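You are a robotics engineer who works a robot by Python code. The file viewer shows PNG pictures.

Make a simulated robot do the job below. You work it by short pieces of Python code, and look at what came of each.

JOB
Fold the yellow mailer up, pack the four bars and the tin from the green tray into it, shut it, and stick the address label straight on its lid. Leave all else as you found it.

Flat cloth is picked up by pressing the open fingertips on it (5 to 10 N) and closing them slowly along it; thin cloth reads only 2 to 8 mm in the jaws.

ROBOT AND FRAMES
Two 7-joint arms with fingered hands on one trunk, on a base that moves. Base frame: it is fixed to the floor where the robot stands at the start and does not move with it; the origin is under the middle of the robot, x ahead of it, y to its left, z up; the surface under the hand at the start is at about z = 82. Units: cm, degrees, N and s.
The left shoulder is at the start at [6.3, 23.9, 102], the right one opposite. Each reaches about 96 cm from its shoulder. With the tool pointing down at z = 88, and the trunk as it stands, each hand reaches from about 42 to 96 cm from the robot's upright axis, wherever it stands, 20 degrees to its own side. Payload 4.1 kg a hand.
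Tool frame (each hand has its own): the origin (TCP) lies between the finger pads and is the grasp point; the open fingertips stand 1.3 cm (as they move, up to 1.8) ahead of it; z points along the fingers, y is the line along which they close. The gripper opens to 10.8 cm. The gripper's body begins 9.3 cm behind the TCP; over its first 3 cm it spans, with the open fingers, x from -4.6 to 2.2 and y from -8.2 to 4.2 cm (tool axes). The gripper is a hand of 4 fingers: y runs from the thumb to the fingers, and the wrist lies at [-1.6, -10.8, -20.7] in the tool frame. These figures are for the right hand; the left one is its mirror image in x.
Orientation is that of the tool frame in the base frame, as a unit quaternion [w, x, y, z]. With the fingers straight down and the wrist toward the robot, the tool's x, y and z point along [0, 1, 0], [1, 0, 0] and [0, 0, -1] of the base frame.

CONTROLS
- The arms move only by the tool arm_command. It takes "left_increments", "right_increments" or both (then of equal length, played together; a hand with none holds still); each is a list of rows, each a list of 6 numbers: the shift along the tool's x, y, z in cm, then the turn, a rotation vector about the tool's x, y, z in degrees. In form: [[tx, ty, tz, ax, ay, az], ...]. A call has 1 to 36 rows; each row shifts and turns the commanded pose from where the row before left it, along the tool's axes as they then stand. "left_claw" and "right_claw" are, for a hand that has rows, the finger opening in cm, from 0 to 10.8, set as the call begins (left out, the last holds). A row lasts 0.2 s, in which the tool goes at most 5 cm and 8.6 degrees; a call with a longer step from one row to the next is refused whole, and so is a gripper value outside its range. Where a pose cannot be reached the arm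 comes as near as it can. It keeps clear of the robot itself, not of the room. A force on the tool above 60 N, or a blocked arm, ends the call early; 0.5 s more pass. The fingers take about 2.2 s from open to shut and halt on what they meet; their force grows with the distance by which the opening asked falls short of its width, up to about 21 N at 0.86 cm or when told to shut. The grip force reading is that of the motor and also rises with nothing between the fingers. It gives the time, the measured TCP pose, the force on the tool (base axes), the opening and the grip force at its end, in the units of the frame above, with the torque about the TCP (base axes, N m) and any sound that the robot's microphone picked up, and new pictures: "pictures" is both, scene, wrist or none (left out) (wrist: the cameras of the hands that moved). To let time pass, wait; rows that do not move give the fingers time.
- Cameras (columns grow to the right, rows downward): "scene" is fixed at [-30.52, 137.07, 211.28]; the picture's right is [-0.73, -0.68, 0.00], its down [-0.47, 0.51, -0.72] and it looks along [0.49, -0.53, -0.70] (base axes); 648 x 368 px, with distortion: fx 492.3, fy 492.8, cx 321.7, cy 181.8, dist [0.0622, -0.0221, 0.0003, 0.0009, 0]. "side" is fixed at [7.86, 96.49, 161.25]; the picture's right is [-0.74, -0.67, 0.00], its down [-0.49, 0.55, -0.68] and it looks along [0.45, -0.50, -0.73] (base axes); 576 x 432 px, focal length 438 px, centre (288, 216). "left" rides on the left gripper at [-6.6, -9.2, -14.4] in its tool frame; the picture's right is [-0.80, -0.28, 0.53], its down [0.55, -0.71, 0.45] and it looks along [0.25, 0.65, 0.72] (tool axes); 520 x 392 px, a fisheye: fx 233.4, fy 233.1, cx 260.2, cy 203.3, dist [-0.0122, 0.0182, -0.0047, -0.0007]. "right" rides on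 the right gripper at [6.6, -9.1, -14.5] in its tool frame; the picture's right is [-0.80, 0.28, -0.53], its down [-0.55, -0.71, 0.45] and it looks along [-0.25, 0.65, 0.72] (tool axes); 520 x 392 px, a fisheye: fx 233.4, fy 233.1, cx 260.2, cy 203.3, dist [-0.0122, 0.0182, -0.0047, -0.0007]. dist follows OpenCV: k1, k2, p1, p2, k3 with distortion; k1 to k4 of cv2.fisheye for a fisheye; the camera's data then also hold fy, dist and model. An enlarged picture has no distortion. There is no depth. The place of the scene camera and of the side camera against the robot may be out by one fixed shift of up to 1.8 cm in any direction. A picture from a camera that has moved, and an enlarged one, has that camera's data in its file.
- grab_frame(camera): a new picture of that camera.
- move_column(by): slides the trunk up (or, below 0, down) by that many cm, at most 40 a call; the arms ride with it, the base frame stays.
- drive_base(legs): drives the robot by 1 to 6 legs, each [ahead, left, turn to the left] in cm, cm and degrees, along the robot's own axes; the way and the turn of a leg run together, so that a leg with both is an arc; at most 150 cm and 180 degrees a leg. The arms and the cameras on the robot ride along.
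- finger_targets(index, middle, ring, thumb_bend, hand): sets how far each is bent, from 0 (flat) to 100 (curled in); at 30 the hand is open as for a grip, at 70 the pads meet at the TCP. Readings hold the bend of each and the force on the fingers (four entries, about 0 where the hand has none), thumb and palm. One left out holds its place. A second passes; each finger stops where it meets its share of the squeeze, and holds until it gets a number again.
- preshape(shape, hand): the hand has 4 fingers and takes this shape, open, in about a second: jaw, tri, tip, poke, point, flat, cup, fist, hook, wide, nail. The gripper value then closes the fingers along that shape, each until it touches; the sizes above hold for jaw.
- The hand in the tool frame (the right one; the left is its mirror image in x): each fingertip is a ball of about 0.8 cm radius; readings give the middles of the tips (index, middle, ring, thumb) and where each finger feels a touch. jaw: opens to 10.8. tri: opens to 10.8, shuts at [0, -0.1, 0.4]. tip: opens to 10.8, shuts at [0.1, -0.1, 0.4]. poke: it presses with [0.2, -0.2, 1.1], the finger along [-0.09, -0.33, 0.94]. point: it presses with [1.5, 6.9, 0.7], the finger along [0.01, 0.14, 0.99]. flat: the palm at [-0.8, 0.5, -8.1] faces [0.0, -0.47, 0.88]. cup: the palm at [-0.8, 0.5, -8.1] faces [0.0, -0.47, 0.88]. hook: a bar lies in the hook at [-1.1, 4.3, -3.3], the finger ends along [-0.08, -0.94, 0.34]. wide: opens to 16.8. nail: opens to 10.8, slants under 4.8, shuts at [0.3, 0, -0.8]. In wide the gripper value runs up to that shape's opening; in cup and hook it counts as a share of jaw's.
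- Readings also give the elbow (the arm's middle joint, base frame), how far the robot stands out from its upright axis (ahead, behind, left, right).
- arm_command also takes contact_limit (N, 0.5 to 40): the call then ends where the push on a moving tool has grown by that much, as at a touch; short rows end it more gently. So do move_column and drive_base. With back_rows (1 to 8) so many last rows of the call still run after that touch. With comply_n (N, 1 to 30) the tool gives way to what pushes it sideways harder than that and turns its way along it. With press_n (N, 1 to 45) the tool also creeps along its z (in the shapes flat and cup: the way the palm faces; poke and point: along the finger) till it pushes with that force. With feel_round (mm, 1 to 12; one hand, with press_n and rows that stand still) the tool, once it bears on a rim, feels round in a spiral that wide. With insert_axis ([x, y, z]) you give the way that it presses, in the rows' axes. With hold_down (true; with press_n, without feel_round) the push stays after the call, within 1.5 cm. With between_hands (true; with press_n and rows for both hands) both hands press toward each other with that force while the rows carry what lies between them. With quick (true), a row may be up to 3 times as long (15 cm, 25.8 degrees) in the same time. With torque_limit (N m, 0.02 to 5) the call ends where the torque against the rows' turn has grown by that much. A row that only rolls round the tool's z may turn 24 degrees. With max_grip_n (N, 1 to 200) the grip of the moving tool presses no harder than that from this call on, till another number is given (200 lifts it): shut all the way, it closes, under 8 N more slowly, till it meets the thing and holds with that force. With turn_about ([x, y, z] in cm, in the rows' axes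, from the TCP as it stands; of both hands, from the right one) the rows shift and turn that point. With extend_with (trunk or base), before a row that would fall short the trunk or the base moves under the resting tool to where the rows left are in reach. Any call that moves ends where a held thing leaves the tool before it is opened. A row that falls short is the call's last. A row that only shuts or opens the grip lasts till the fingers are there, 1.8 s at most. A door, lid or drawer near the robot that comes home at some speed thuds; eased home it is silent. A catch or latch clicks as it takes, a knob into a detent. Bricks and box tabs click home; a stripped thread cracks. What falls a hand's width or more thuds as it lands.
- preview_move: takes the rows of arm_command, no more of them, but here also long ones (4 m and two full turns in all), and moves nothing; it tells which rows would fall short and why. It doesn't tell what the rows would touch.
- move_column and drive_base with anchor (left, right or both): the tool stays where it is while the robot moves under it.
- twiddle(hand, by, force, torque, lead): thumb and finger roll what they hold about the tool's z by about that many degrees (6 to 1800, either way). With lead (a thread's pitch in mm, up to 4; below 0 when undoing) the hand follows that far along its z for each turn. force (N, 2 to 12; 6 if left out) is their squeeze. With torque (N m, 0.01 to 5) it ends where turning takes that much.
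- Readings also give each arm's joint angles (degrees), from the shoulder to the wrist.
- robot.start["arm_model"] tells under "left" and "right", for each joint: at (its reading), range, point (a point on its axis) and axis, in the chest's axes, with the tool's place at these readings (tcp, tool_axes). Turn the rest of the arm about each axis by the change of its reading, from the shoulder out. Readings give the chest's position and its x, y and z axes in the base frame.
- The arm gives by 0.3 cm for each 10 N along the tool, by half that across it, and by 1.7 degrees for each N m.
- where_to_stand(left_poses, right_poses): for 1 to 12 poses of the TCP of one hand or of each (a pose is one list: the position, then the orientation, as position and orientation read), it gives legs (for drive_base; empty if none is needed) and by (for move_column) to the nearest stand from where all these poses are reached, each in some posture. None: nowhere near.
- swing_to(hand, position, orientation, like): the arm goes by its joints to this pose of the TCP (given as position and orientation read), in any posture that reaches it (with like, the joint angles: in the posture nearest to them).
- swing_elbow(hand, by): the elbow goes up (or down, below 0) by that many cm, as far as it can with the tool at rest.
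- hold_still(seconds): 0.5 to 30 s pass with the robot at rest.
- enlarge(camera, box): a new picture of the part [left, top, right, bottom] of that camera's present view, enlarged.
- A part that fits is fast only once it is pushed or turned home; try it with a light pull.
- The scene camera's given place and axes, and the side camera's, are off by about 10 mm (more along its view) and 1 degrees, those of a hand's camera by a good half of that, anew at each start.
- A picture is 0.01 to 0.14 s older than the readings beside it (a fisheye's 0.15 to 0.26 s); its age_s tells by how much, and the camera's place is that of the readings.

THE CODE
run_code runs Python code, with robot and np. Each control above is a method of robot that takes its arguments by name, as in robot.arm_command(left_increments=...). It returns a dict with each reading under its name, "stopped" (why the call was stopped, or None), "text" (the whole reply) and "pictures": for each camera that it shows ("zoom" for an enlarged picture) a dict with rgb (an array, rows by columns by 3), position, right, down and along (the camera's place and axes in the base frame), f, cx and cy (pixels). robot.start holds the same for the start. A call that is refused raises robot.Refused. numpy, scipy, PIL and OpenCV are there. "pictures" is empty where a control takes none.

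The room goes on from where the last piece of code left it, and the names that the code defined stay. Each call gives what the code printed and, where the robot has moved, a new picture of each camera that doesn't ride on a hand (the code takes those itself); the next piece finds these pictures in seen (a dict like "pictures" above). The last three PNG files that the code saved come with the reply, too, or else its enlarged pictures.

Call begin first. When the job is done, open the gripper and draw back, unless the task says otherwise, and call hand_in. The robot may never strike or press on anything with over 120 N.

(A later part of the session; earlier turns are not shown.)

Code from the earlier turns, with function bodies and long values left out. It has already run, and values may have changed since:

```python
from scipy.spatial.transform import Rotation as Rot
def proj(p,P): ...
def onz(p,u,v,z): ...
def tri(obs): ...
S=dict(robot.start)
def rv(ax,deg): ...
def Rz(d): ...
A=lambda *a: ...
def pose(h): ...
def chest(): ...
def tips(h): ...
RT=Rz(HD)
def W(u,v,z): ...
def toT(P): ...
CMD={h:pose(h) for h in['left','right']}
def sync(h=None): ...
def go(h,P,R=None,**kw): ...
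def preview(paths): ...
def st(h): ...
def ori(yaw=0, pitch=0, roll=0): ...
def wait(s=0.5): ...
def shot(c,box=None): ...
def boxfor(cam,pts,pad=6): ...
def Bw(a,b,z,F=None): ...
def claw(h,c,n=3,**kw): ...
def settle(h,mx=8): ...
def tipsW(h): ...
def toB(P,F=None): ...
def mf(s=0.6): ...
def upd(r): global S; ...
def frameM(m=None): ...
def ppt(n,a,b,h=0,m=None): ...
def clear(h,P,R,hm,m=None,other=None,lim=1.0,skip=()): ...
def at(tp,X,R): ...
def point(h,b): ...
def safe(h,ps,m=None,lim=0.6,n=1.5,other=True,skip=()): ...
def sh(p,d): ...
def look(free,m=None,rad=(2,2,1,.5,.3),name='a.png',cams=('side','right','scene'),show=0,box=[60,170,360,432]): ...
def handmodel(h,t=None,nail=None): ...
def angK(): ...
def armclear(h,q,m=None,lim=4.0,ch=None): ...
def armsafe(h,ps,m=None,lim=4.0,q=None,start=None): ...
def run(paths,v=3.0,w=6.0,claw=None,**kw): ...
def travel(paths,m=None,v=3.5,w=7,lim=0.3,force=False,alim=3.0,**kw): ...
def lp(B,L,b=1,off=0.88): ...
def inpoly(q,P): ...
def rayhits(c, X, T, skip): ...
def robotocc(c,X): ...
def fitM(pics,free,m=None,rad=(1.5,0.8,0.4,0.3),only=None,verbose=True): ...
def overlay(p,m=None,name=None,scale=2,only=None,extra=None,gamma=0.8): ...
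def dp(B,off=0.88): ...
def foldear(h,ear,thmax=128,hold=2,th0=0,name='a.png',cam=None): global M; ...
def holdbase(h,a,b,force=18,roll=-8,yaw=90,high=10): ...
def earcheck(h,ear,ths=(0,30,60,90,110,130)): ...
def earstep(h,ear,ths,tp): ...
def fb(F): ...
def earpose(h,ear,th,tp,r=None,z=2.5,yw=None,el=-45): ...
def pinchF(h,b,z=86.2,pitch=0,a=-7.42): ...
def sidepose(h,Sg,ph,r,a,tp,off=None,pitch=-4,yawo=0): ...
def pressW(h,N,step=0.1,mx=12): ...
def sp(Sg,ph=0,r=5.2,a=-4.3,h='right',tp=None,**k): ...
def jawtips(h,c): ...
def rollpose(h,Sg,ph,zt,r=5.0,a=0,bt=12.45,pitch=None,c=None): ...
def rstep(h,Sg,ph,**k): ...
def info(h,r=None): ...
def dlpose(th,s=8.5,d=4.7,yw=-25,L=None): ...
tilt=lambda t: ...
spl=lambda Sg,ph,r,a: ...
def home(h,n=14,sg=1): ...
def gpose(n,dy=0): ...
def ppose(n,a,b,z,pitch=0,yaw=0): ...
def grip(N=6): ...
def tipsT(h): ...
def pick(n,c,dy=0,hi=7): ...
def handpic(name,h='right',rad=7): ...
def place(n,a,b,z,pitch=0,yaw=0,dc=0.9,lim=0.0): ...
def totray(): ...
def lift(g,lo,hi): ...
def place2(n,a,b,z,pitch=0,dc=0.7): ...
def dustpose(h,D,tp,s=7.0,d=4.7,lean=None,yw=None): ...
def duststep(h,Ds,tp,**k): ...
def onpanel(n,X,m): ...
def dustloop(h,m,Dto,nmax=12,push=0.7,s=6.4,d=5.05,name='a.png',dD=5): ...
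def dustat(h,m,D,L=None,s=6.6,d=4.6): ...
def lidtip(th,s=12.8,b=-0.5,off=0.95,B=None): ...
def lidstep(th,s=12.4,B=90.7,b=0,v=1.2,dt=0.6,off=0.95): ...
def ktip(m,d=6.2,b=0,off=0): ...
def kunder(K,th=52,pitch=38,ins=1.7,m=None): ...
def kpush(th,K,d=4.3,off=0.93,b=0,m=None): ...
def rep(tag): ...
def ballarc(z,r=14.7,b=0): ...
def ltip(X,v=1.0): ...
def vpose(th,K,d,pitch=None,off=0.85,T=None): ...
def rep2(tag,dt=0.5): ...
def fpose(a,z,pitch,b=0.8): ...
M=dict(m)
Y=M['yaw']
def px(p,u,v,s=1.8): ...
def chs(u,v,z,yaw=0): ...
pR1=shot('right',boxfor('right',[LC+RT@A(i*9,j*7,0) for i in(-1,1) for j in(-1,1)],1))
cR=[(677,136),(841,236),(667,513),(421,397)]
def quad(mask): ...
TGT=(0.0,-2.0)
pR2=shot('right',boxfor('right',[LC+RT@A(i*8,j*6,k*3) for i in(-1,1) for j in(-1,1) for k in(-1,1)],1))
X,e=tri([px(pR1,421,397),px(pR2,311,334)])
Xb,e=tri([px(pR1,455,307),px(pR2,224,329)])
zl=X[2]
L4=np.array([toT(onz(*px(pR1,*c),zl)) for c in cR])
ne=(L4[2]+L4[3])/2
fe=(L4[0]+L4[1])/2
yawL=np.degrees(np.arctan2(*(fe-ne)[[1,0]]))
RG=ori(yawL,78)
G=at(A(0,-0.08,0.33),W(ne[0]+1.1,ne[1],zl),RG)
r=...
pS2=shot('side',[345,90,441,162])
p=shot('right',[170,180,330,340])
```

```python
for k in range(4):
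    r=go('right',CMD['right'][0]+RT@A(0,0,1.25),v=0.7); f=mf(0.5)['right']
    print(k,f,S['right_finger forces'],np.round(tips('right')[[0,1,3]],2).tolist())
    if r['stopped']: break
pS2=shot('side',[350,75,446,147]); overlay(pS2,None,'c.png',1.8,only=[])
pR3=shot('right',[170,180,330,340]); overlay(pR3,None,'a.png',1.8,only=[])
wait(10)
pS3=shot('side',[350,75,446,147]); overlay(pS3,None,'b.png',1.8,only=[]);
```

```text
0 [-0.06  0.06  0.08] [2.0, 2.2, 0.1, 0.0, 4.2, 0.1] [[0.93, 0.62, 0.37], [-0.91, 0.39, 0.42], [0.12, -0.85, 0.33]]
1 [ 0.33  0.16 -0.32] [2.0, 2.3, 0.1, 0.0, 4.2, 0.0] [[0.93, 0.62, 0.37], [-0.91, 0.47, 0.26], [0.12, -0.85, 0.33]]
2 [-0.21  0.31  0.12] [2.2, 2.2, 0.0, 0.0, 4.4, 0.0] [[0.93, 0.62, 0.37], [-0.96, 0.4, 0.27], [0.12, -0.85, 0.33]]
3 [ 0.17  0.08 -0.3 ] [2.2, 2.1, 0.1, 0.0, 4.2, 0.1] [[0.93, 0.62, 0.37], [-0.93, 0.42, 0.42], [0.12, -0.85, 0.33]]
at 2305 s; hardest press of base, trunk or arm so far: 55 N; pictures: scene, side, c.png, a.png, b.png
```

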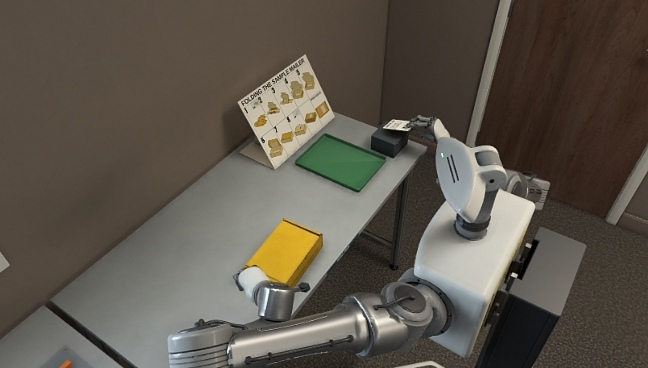

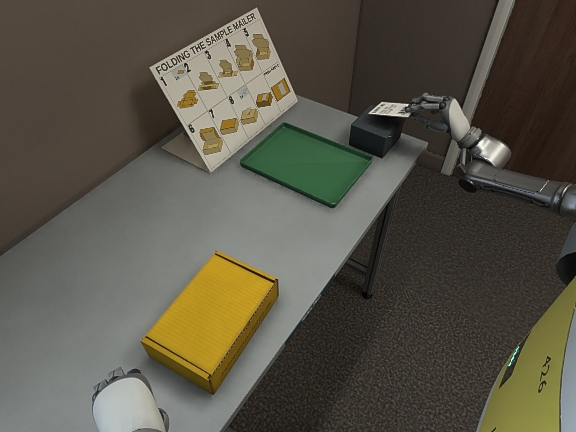

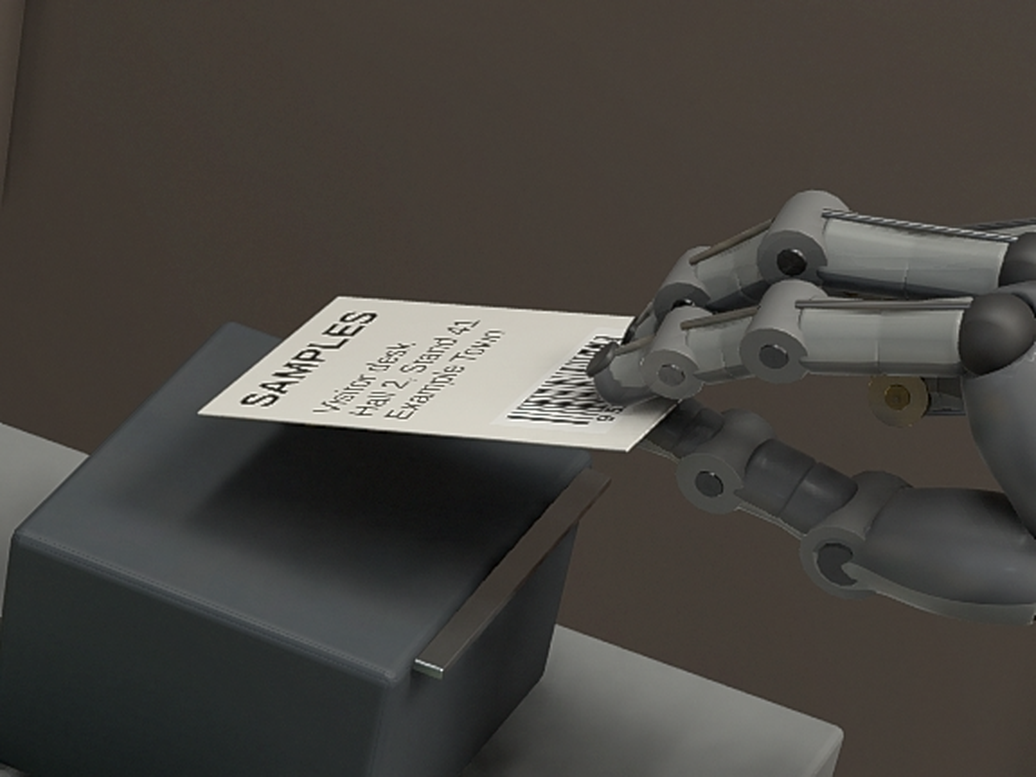

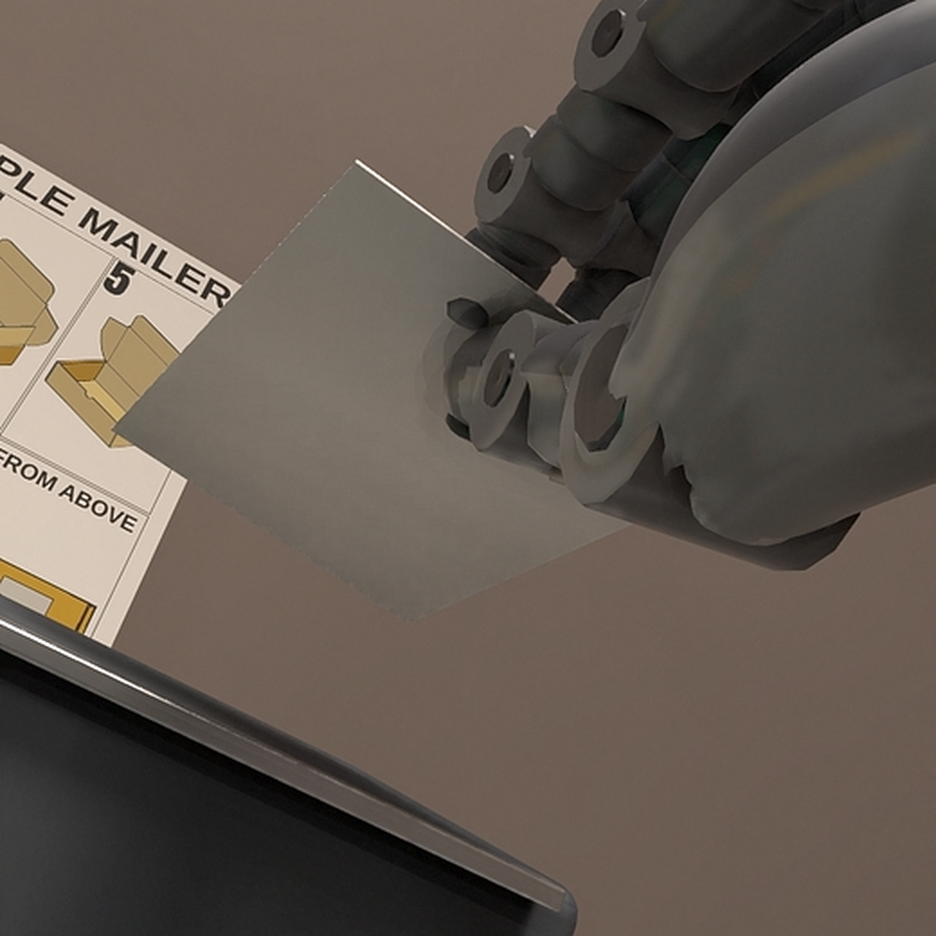

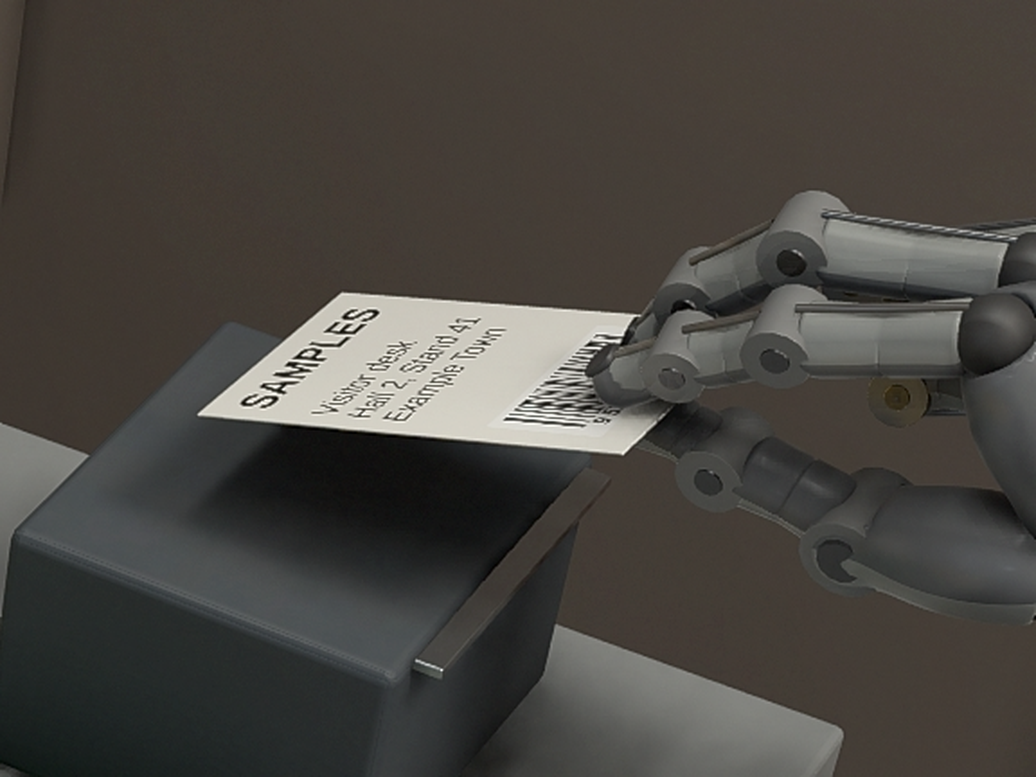

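```python
from scipy.optimize import least_squares
LK=dict(FL=A(5.7,3.8,0),FR=A(5.7,-3.8,0),NR=A(-5.7,-3.8,0),NL=A(-5.7,3.8,0))
def fitlab(obs,X0,R0):
    def res(x):
        R=Rot.from_rotvec(x[3:]).as_matrix()@R0; o=[]
        for k,(p,u,v),w in obs: o+=list((proj(p,X0+x[:3]+R@LK[k])-[u,v])*w)
        return o
    s=least_squares(res,np.zeros(6)); x=s.x
    return X0+x[:3],Rot.from_rotvec(x[3:]).as_matrix()@R0,np.round(s.fun,1)
def ypr(R,F=None):
    return np.round(Rot.from_matrix((RT if F is None else F).T@R).as_euler('ZYX',degrees=True),1)
obs=[('FL',px(pS2,198,413),1),('FR',px(pS2,337,296),1),('NL',px(pS2,628,451),1),('NL',px(pR3,357,160),1),('FL',px(pR3,115,430),1),('FR',px(pR3,410,622),1)]
XL,RLb,e=fitlab(obs,W(10,-68,94),RT@rv([0,1,0],20)); print(np.round(toT(XL),2),ypr(RLb),e)
P,R=pose('right'); LinH=(R.T@(XL-P),R.T@RLb); print(np.round(LinH[0],2),np.round(LinH[1],2))
print('thumb in label frame',np.round(RLb.T@(tipsW('right')[3]-XL),2),np.round(RLb.T@(tipsW('right')[0]-XL),2),np.round(RLb.T@(tipsW('right')[1]-XL),2))
path=[(W(5.5,-68.2,100),ori(-0.8,78)),(W(6,-45,101),ori(0,76)),(W(7,-20,101),ori(3,74)),(Bw(-5,-2,99),ori(Y,72))]
print(preview({'right':path})[:400]); print(safe('right',path,M),armsafe('right',path,M,8))
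print(preview({'right':path+[(Bw(-5,-2,93),ori(Y,72))]})[:200])
```

```text
[  9.95 -68.66  94.29] [-1.1 16.6  4.9] [ 0.2 -0.2  0.7  0.3 -0.6 -0.5  0.1  0.5 -1.1 -0.6  0.6  0. ]
[-0.24 -0.54  4.59] [[-0.01  1.   -0.08]
 [-0.08  0.08  0.99]
 [ 1.    0.01  0.08]]
thumb in label frame [-4.23  0.27 -0.67] [-4.25  1.13  0.66] [-4.23 -0.67  0.69]
every row is in reach
right fingertips at the last pose, as now bent (base frame): [[42.4, 72.8, 99.3], [42.8, 71.0, 99.2], [36.0, 67.6, 100.8], [42.1, 71.9, 98.1]]
{} {}
every row is in reach
right fingertips at the last pose, as now bent (base frame): [[42.4, 72.8, 93.3], [42.8, 71.0, 93.2], [36.0, 67.6, 94.8], [42.1, 71.9, 92.1]]
at 2305 s; hardest press of base, trunk or arm so far: 55 N; pictures: scene, side
```

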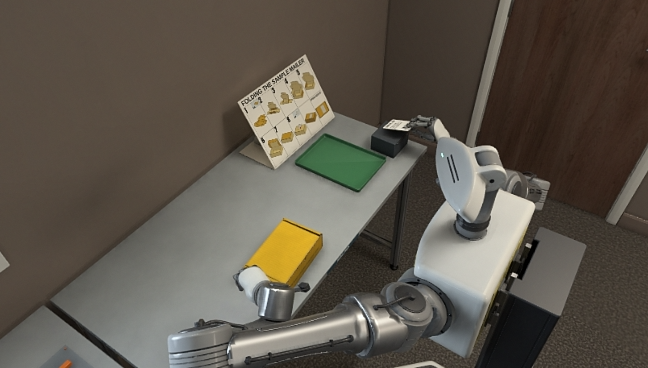

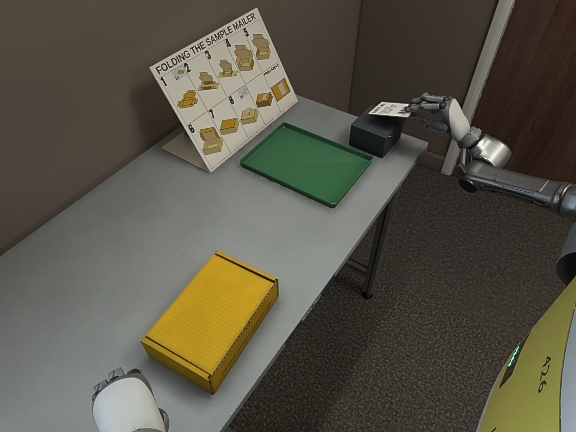

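```python
for p in path:
    r=travel({'right':[p]},M,v=1.3,w=2); print(S['right_finger forces'],np.round(tips('right')[[0,1,3]],2).tolist()); st('right')
    if S['right_finger forces'][4]<2: print('grip?'); break
wait(1)
BOXS=boxfor('side',[Bw(i*9,-2+j*7,89+k*11) for i in(-1,1) for j in(-1,1) for k in(0,1)],1)
pS2=shot('side',BOXS); pR3=shot('right',[150,160,330,340])
P,R=pose('right'); pred=[P+R@(LinH[0]+LinH[1]@c) for c in LK.values()]
overlay(pS2,None,'a.png',1.8,only=[],extra=pred); overlay(pR3,None,'b.png',1.8,only=[],extra=pred);
```

```text
[2.2, 2.1, 0.1, 0.0, 4.3, 0.1] [[0.87, 0.54, 0.42], [-0.93, 0.42, 0.42], [0.12, -0.85, 0.33]]
right uvz [  5.4  -68.34 100.17] err [-0.1  -0.14  0.17] F [ 0.1 -0.1 -0.3] ff [2.2, 2.1, 0.1, 0.0, 4.3, 0.1] q [-19, 54, 8, 83, 36, 44, 22]
[2.5, 2.1, 0.0, 0.0, 4.5, 0.1] [[0.87, 0.54, 0.42], [-0.93, 0.42, 0.42], [0.12, -0.85, 0.33]]
right uvz [  6.17 -45.14 100.99] err [ 0.17 -0.14 -0.01] F [0.7 0.2 0. ] ff [2.5, 2.1, 0.0, 0.0, 4.5, 0.1] q [-21, 26, 11, 121, 26, 12, 4]
[2.6, 2.5, 0.1, 0.0, 5.0, 0.1] [[0.87, 0.54, 0.42], [-0.95, 0.49, 0.39], [0.16, -0.87, 0.48]]
right uvz [  7.27 -19.9  101.01] err [0.27 0.1  0.01] F [-0.4  0.8  0.1] ff [2.6, 2.5, 0.1, 0.0, 5.0, 0.1] q [-20, -3, -12, 132, 6, -3, -12]
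right hand would fall short: row 1 (row 1: the arm would meet the robot's body; short by 16.8 cm and 3.0 degrees; another posture of the arm reaches the last pose; with extend_with the robot looks for a place from which the rows are in reach)
right fingertips at the last pose, as now bent (base frame): [[42.5, 72.8, 99.3], [42.9, 71.1, 99.3], [36.0, 67.7, 100.8], [42.3, 71.9, 98.1]]
Traceback (most recent call last):
  File "code228", line 2, in <module>
    r=travel({'right':[p]},M,v=1.3,w=2); print(S['right_finger forces'],np.round(tips('right')[[0,1,3]],2).tolist()); st('right')
  File "code65", line 51, in travel
    if not t.startswith('every'): print(t); raise RuntimeError('reach')
                                            ^^^^^^^^^^^^^^^^^^^^^^^^^^^
RuntimeError: reach
at 2316 s; hardest press of base, trunk or arm so far: 55 N; pictures: scene, side
```

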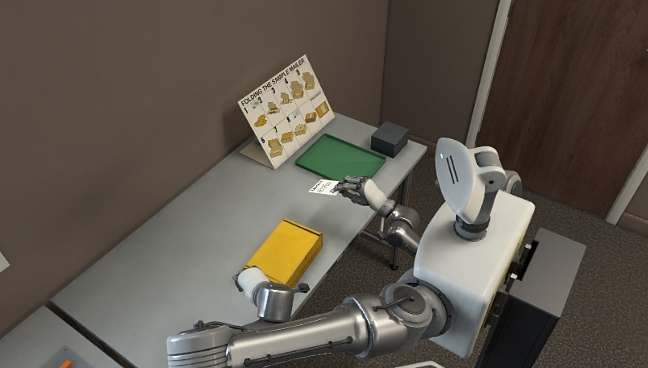

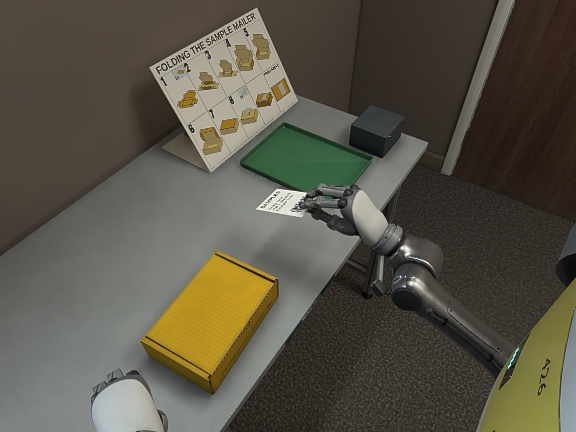

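```python
d=RT@A(-3,21,0)
for h in['left','right']:
    P,R=pose(h); c,C=chest()
    for w_ in(0.5,1):
        print(h,np.round(toT(P+w_*d),1),clear(h,P+w_*d,R,handmodel(h),M,None,4),armclear(h,S[h+'_joint angles'],M,8,(c+w_*d,C)))
p=shot('scene'); fl=[W(u,v,0) for u in(-80,-45,-10) for v in(25,45,60)]; 
overlay(p,None,'a.png',1.8,only=[],extra=fl)
p=shot('right'); overlay(p,None,'b.png',1.8,only=[])
p=shot('left'); overlay(p,None,'c.png',1.8,only=[]);
```

```text
left [ 4.1 35.1 98.7] {} {}
left [ 2.6 45.6 98.7] {} {}
right [  5.8  -9.4 101. ] {} {}
right [  4.3   1.1 101. ] {} {}
at 2316 s; hardest press of base, trunk or arm so far: 55 N; pictures: a.png, b.png, c.png
```

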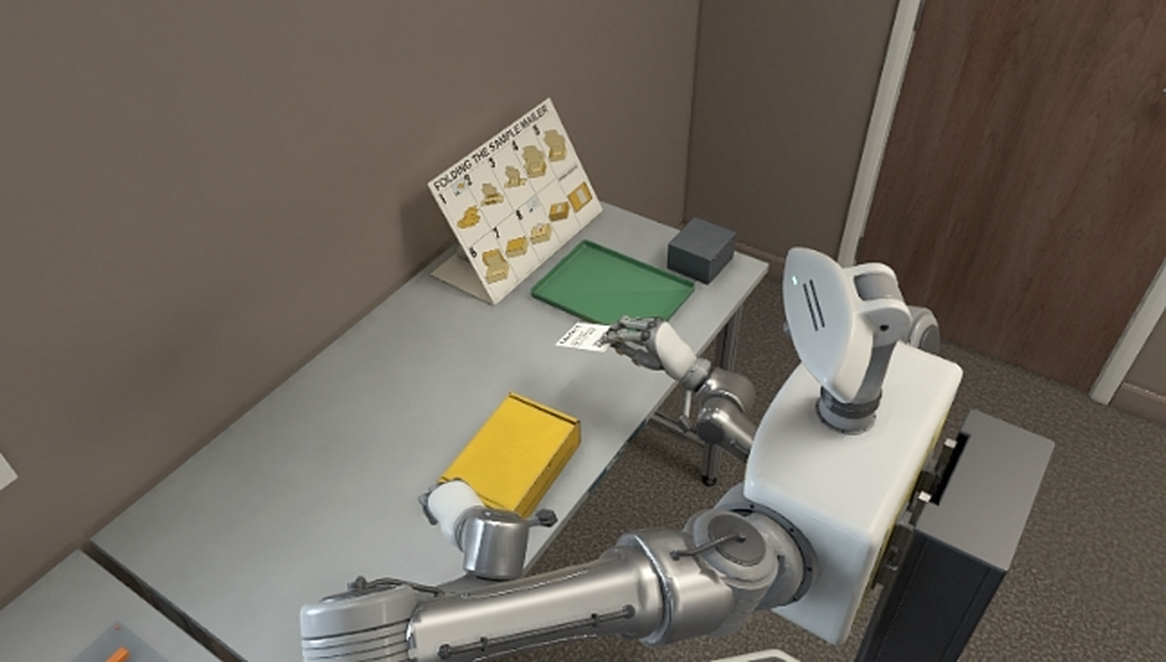

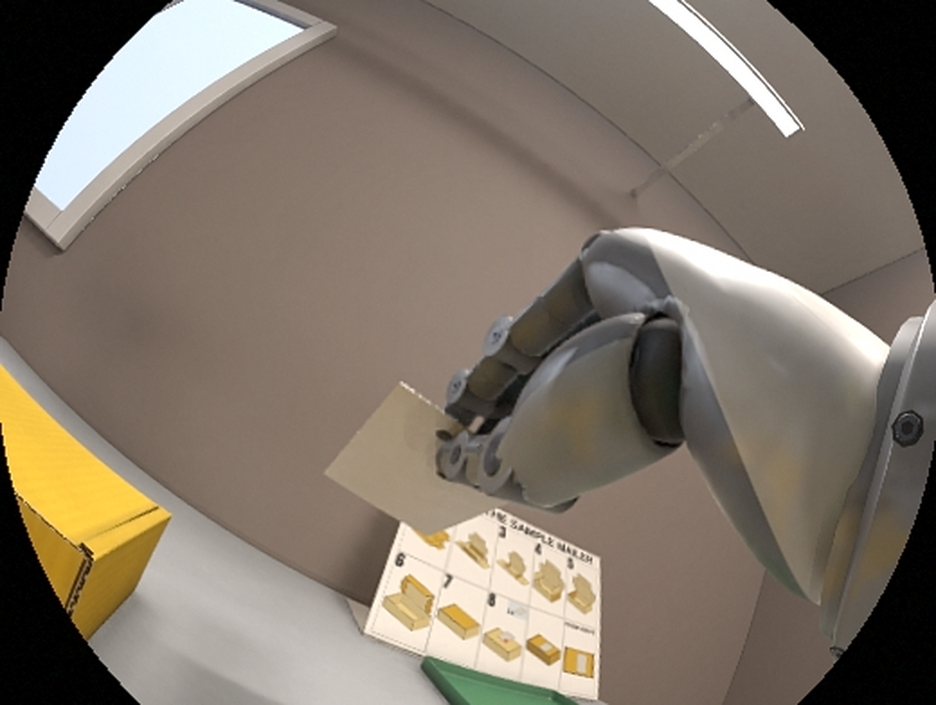

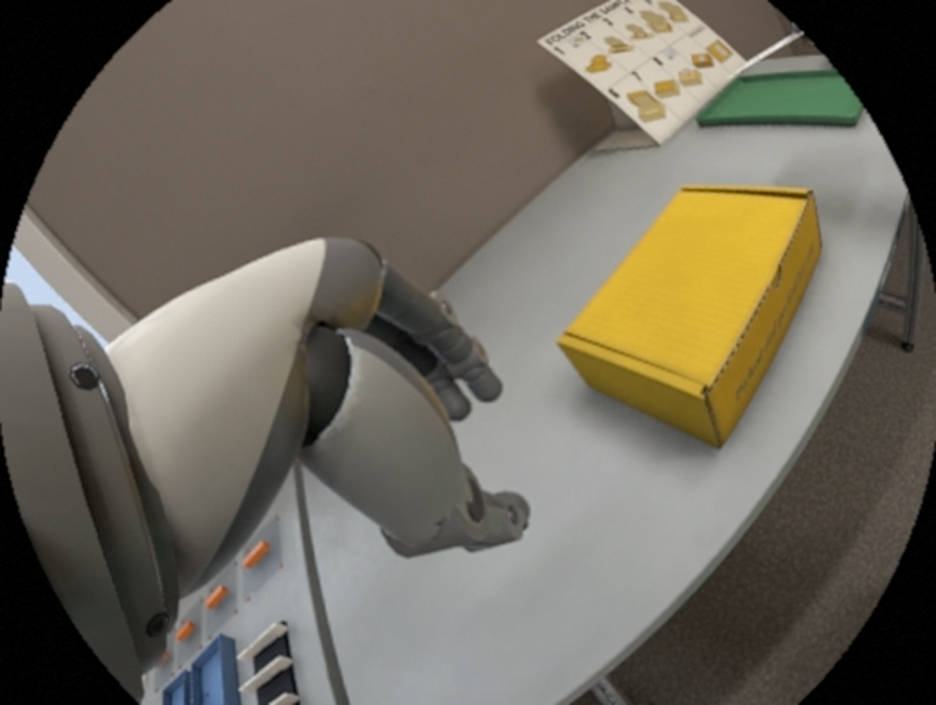

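```python
r=upd(robot.drive_base(legs=[[-3,21,0]],contact_limit=8)); sync('left'); sync('right'); print(r['stopped'],S['robot x, y, heading'],'leant' in r['text'])
st('right'); st('left'); print(np.round(tips('right')[[0,1,3]],2).tolist())
r=travel({'right':[(Bw(-5,-2,99),ori(Y,74))]},M,v=1.2,w=2); st('right')
print(preview({'right':[(Bw(-4.5,-2,92.5),ori(Y,70)),(Bw(-9,-2,92.5),ori(Y,60))]})[:100])
wait(1)
BOXS=boxfor('side',[Bw(i*9,-2+j*7,89+k*11) for i in(-1,1) for j in(-1,1) for k in(0,1)],1)
pS2=shot('side',BOXS); pR3=shot('right',[150,160,330,340])
P,R=pose('right'); pred=[P+R@(LinH[0]+LinH[1]@c) for c in LK.values()]
overlay(pS2,None,'a.png',1.8,only=[],extra=pred); overlay(pR3,None,'b.png',1.8,only=[],extra=pred);
```

```text
None [-17.49, 87.16, 8.4] False
right uvz [  4.07   1.14 101.05] err [0. 0. 0.] F [0.5 0.  0. ] ff [2.5, 2.3, 0.1, 0.1, 4.8, 0.0] q [-20, -3, -12, 133, 6, -3, -12]
left uvz [ 2.55 45.88 98.74] err [0. 0. 0.] F [-0.3  0.   0.1] ff [0.0, 0.0, 0.0, 0.1, 0.1, 0.0] q [101, 78, -143, 140, -18, -46, 124]
[[0.87, 0.54, 0.42], [-0.83, 0.34, 0.38], [0.1, -0.9, 0.32]]
right uvz [ 8.65  0.61 98.82] err [-0.03 -0.03 -0.18] F [-0.8 -0.4 -0.6] ff [2.6, 2.4, 0.1, 0.0, 4.9, 0.0] q [-13, -1, -9, 125, 9, -2, -11]
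every row is in reach
right fingertips at the last pose, as now bent (base frame): [[38.5, 71.9, 92.
at 2324 s; hardest press of base, trunk or arm so far: 55 N; pictures: scene, side, a.png, b.png
```

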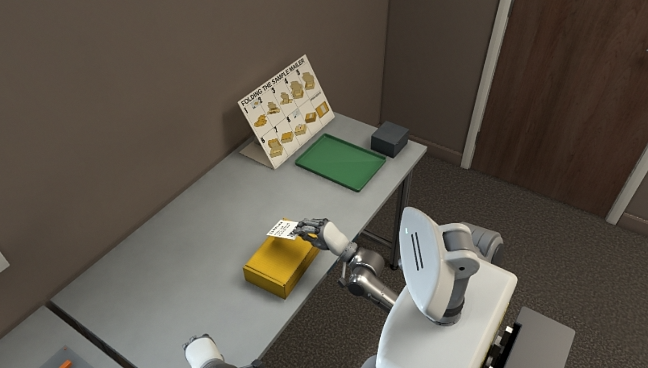

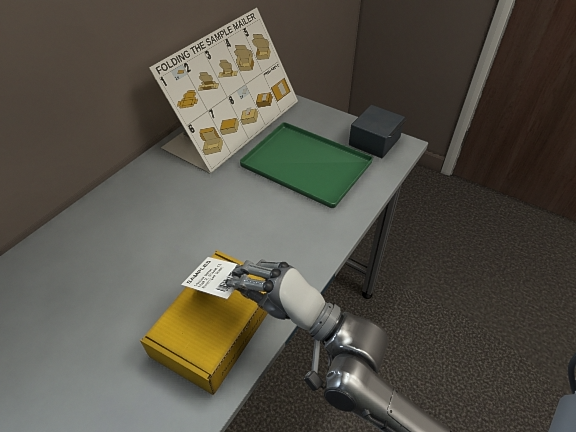

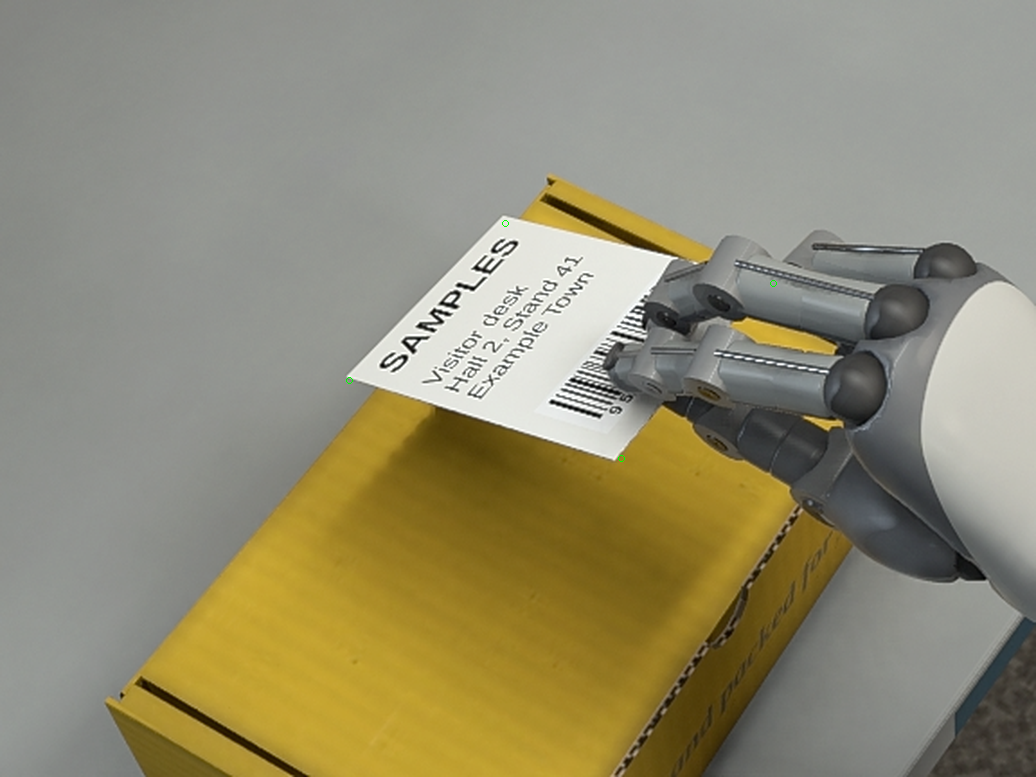

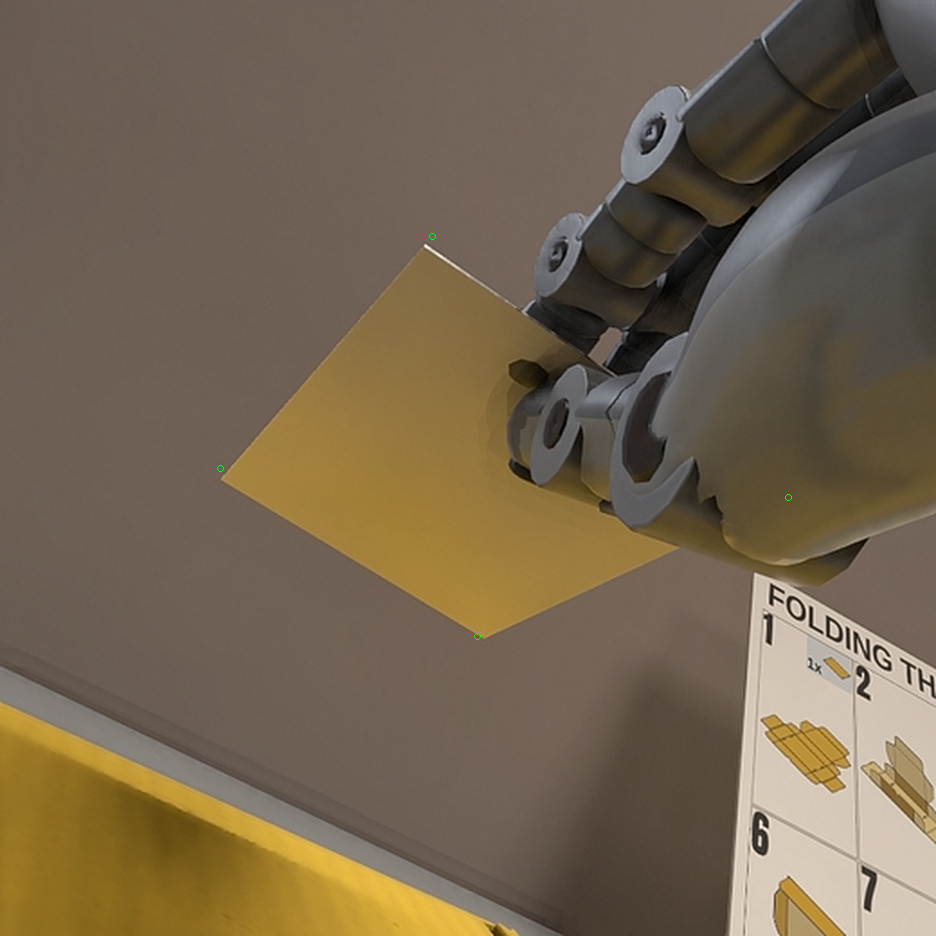

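```python
tl=point('left',30); print(tips('left'))
RLp=ori(Y-70,-5)
ps=[at(tl,Bw(2,28,100),ori(Y-45,0)),at(tl,Bw(5.5,7,96),RLp)]
travel({'left':ps},M); st('left')
m,pp=look(['u','v','yaw','L'],M,name='c.png',cams=('side','left','scene'),rad=(.7,.5,.3,.3))
P,R=pose('right'); pred=[P+R@(LinH[0]+LinH[1]@c) for c in LK.values()]
BOXL=boxfor('left',[Bw(i*9,-2+j*7,89+k*9) for i in(-1,1) for j in(-1,1) for k in(0,1)],1)
pL=shot('left',BOXL); overlay(pL,m,'a.png',1.8,extra=pred); overlay(pp[1],m,'b.png',2);
```

```text
[[-0.84  5.99  0.4 ]
 [ 1.07 -0.82 -5.99]
 [ 2.68 -1.05 -6.66]
 [-1.14  3.34 -2.83]]
left uvz [16.73 15.98 96.68] err [ 0.02 -0.22 -0.24] F [ 0.  -0.4 -0.2] ff [0.0, 0.1, 0.0, 0.1, 0.0, 0.0] q [117, 20, -142, 91, 44, 10, 84]
{'u': 13.4, 'v': 3.1, 'yaw': 4.8, 'L': 91.8} n 732 med 0.039
at 2332 s; hardest press of base, trunk or arm so far: 55 N; pictures: scene, side, c.png, a.png, b.png
```

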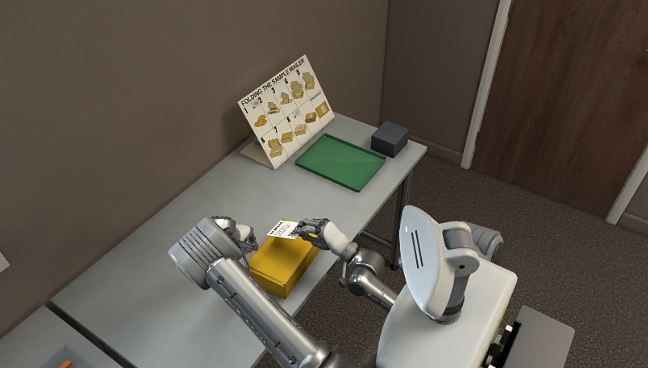

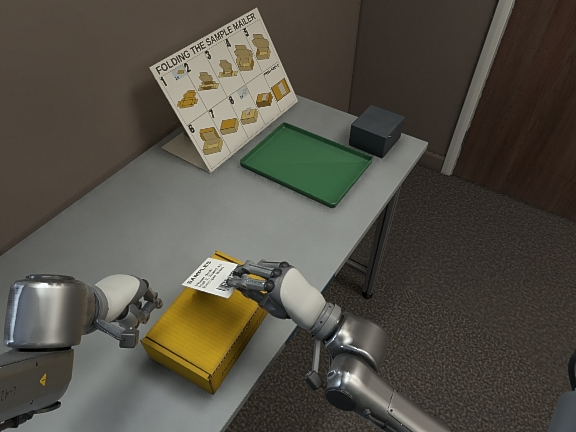

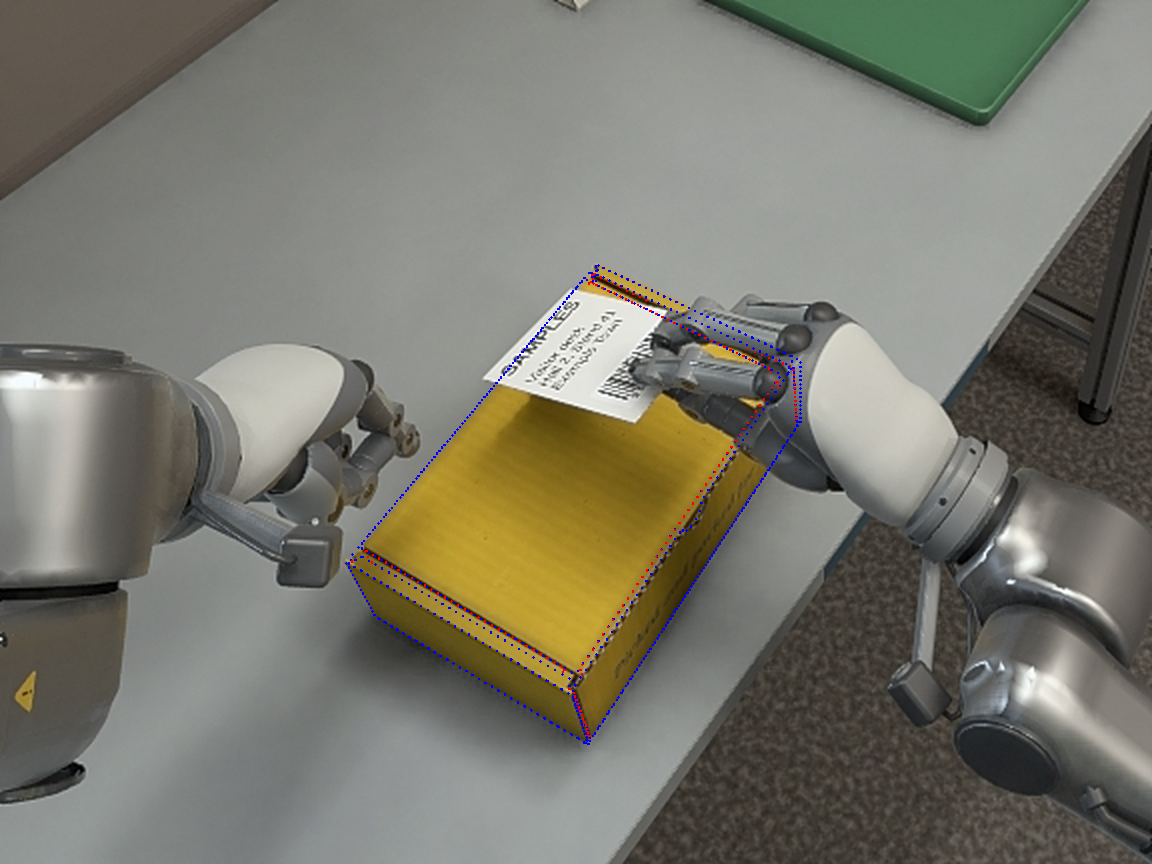

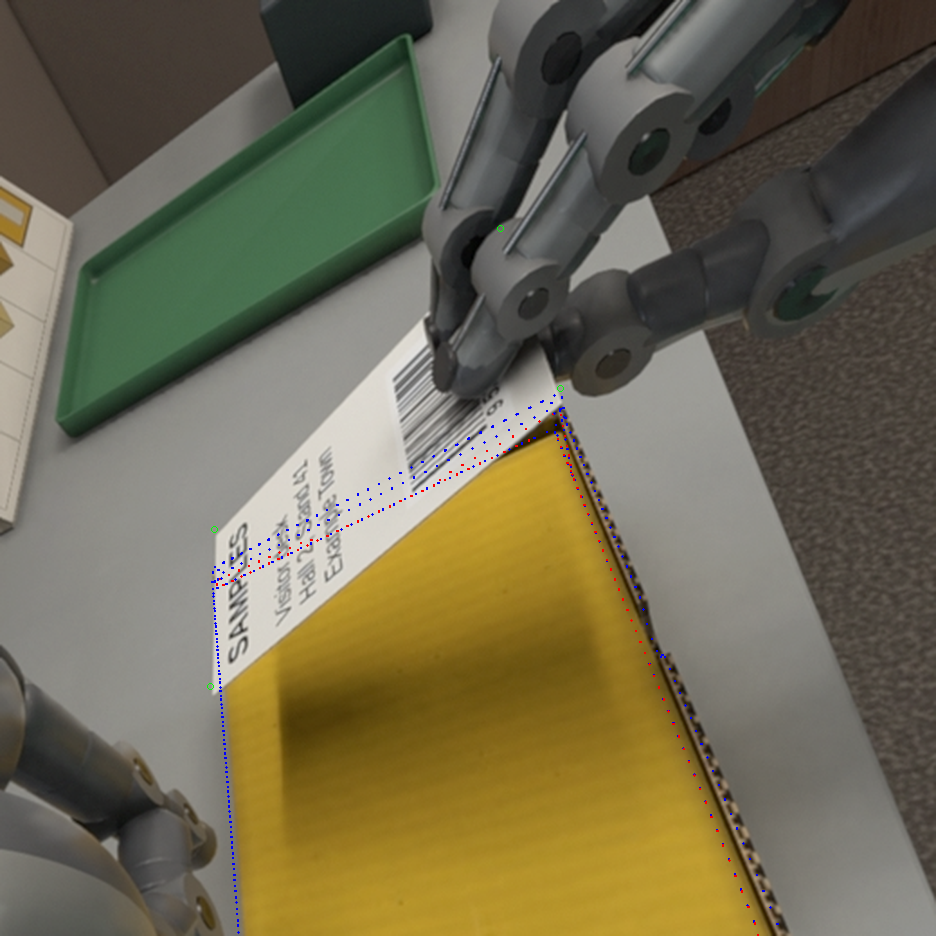

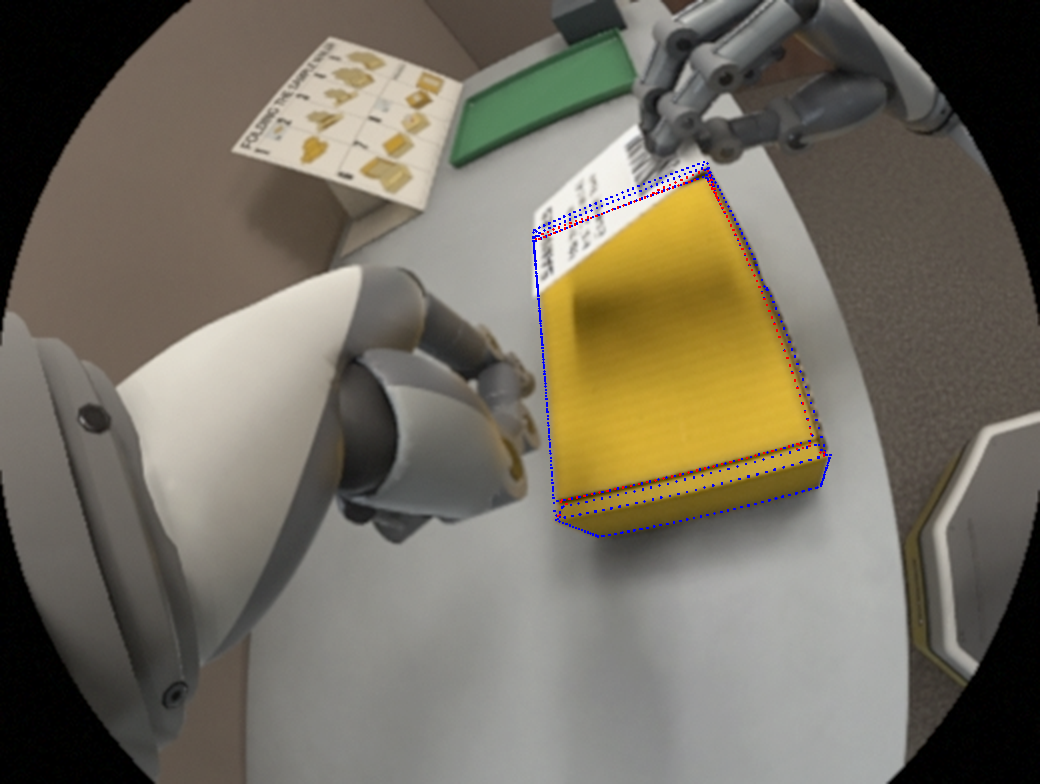

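```python
M=dict(m); BF=frameM(); Y=M['yaw']
obs=[('FL',px(pS2,346,378),1),('FR',px(pS2,504,215),1),('NL',px(pS2,616,461),1),('NL',px(pR3,425,244),1),('FL',px(pR3,221,478),1),('FR',px(pR3,484,638),1),('FL',px(pL,213,693),1),('FR',px(pL,216,534),1),('NL',px(pL,564,405),1)]
P,R=pose('right')
XL,RLb,e=fitlab(obs,P+R@LinH[0],R@LinH[1]); print(np.round(toB(XL),2),ypr(RLb,BF[1]),e)
LinH=(R.T@(XL-P),R.T@RLb)
zlid=lambda a: toB(ppt('L',14.25+7.4-a,-2,-0.15,M))[2]
print('lid z',zlid(5.7),zlid(-5.7))
def labpose(tilt,dz,da=0,db=0,yaw=0):
    Rl=BF[1]@Rz(yaw)@rv([0,1,0],tilt); fe=Bw(TGT[0]+5.7+da,TGT[1]+db,zlid(5.7)+dz); X=fe-Rl@A(5.7,0,0)
    Rh=Rl@LinH[1].T; return (X-Rh@LinH[0],Rh)
hm=handmodel('right')
for tilt in(25,22,19,16):
    p=labpose(tilt,0); print(tilt,np.round(toB(p[0]),2),clear('right',*p,hm,M,None,1.5))
r=travel({'right':[labpose(23,0.8)]},M,v=0.8,w=1.5); st('right'); wait(0.5)
def labshots():
    global pS2,pR3,pL
    pts=[Bw(i*8,-2+j*6,89+k*5) for i in(-1,1) for j in(-1,1) for k in(0,1)]
    pS2=shot('side',boxfor('side',pts,1)); pL=shot('left',boxfor('left',pts,1)); pR3=shot('right',[150,180,330,360])
    P,R=pose('right'); pred=[P+R@(LinH[0]+LinH[1]@c) for c in LK.values()]
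    tg=[Bw(TGT[0]+c[0],TGT[1]+c[1],zlid(c[0])) for c in LK.values()]
    for p_,n in[(pS2,'a.png'),(pL,'b.png'),(pR3,'c.png')]: overlay(p_,M,n,1.8,only=[],extra=tg)
labshots()
```

```text
[-0.58 -2.42 97.03] [-1.3 20.6  3.4] [ 2.3  0.7  1.1  2.3  1.3  0.4 -1.1  0.4 -0.4 -0.3 -1.2 -0.5 -1.6 -0.3
 -1.6 -2.  -1.8 -0.9]
lid z 89.18179766246217 88.99536365175217
25 [-3.63 -2.06 93.73] {}
22 [-3.85 -2.06 93.23] {}
19 [-4.05 -2.06 92.73] {}
16 [-4.22 -2.06 92.21] {'F:thb': 1.0, 'F:thbtip': 1.3, 'L:thb': 1.3, 'L:thbtip': 1.4, 'K:thb': 1.3, 'K:thbtip': 1.4}
right uvz [ 9.85  0.71 94.27] err [ 0.01 -0.06  0.07] F [-0.5 -0.4 -0.1] ff [2.5, 2.4, 0.0, 0.0, 4.8, 0.0] q [-13, 4, -11, 118, 10, 4, -11]
at 2335 s; hardest press of base, trunk or arm so far: 55 N; pictures: scene, side, a.png, b.png, c.png
```

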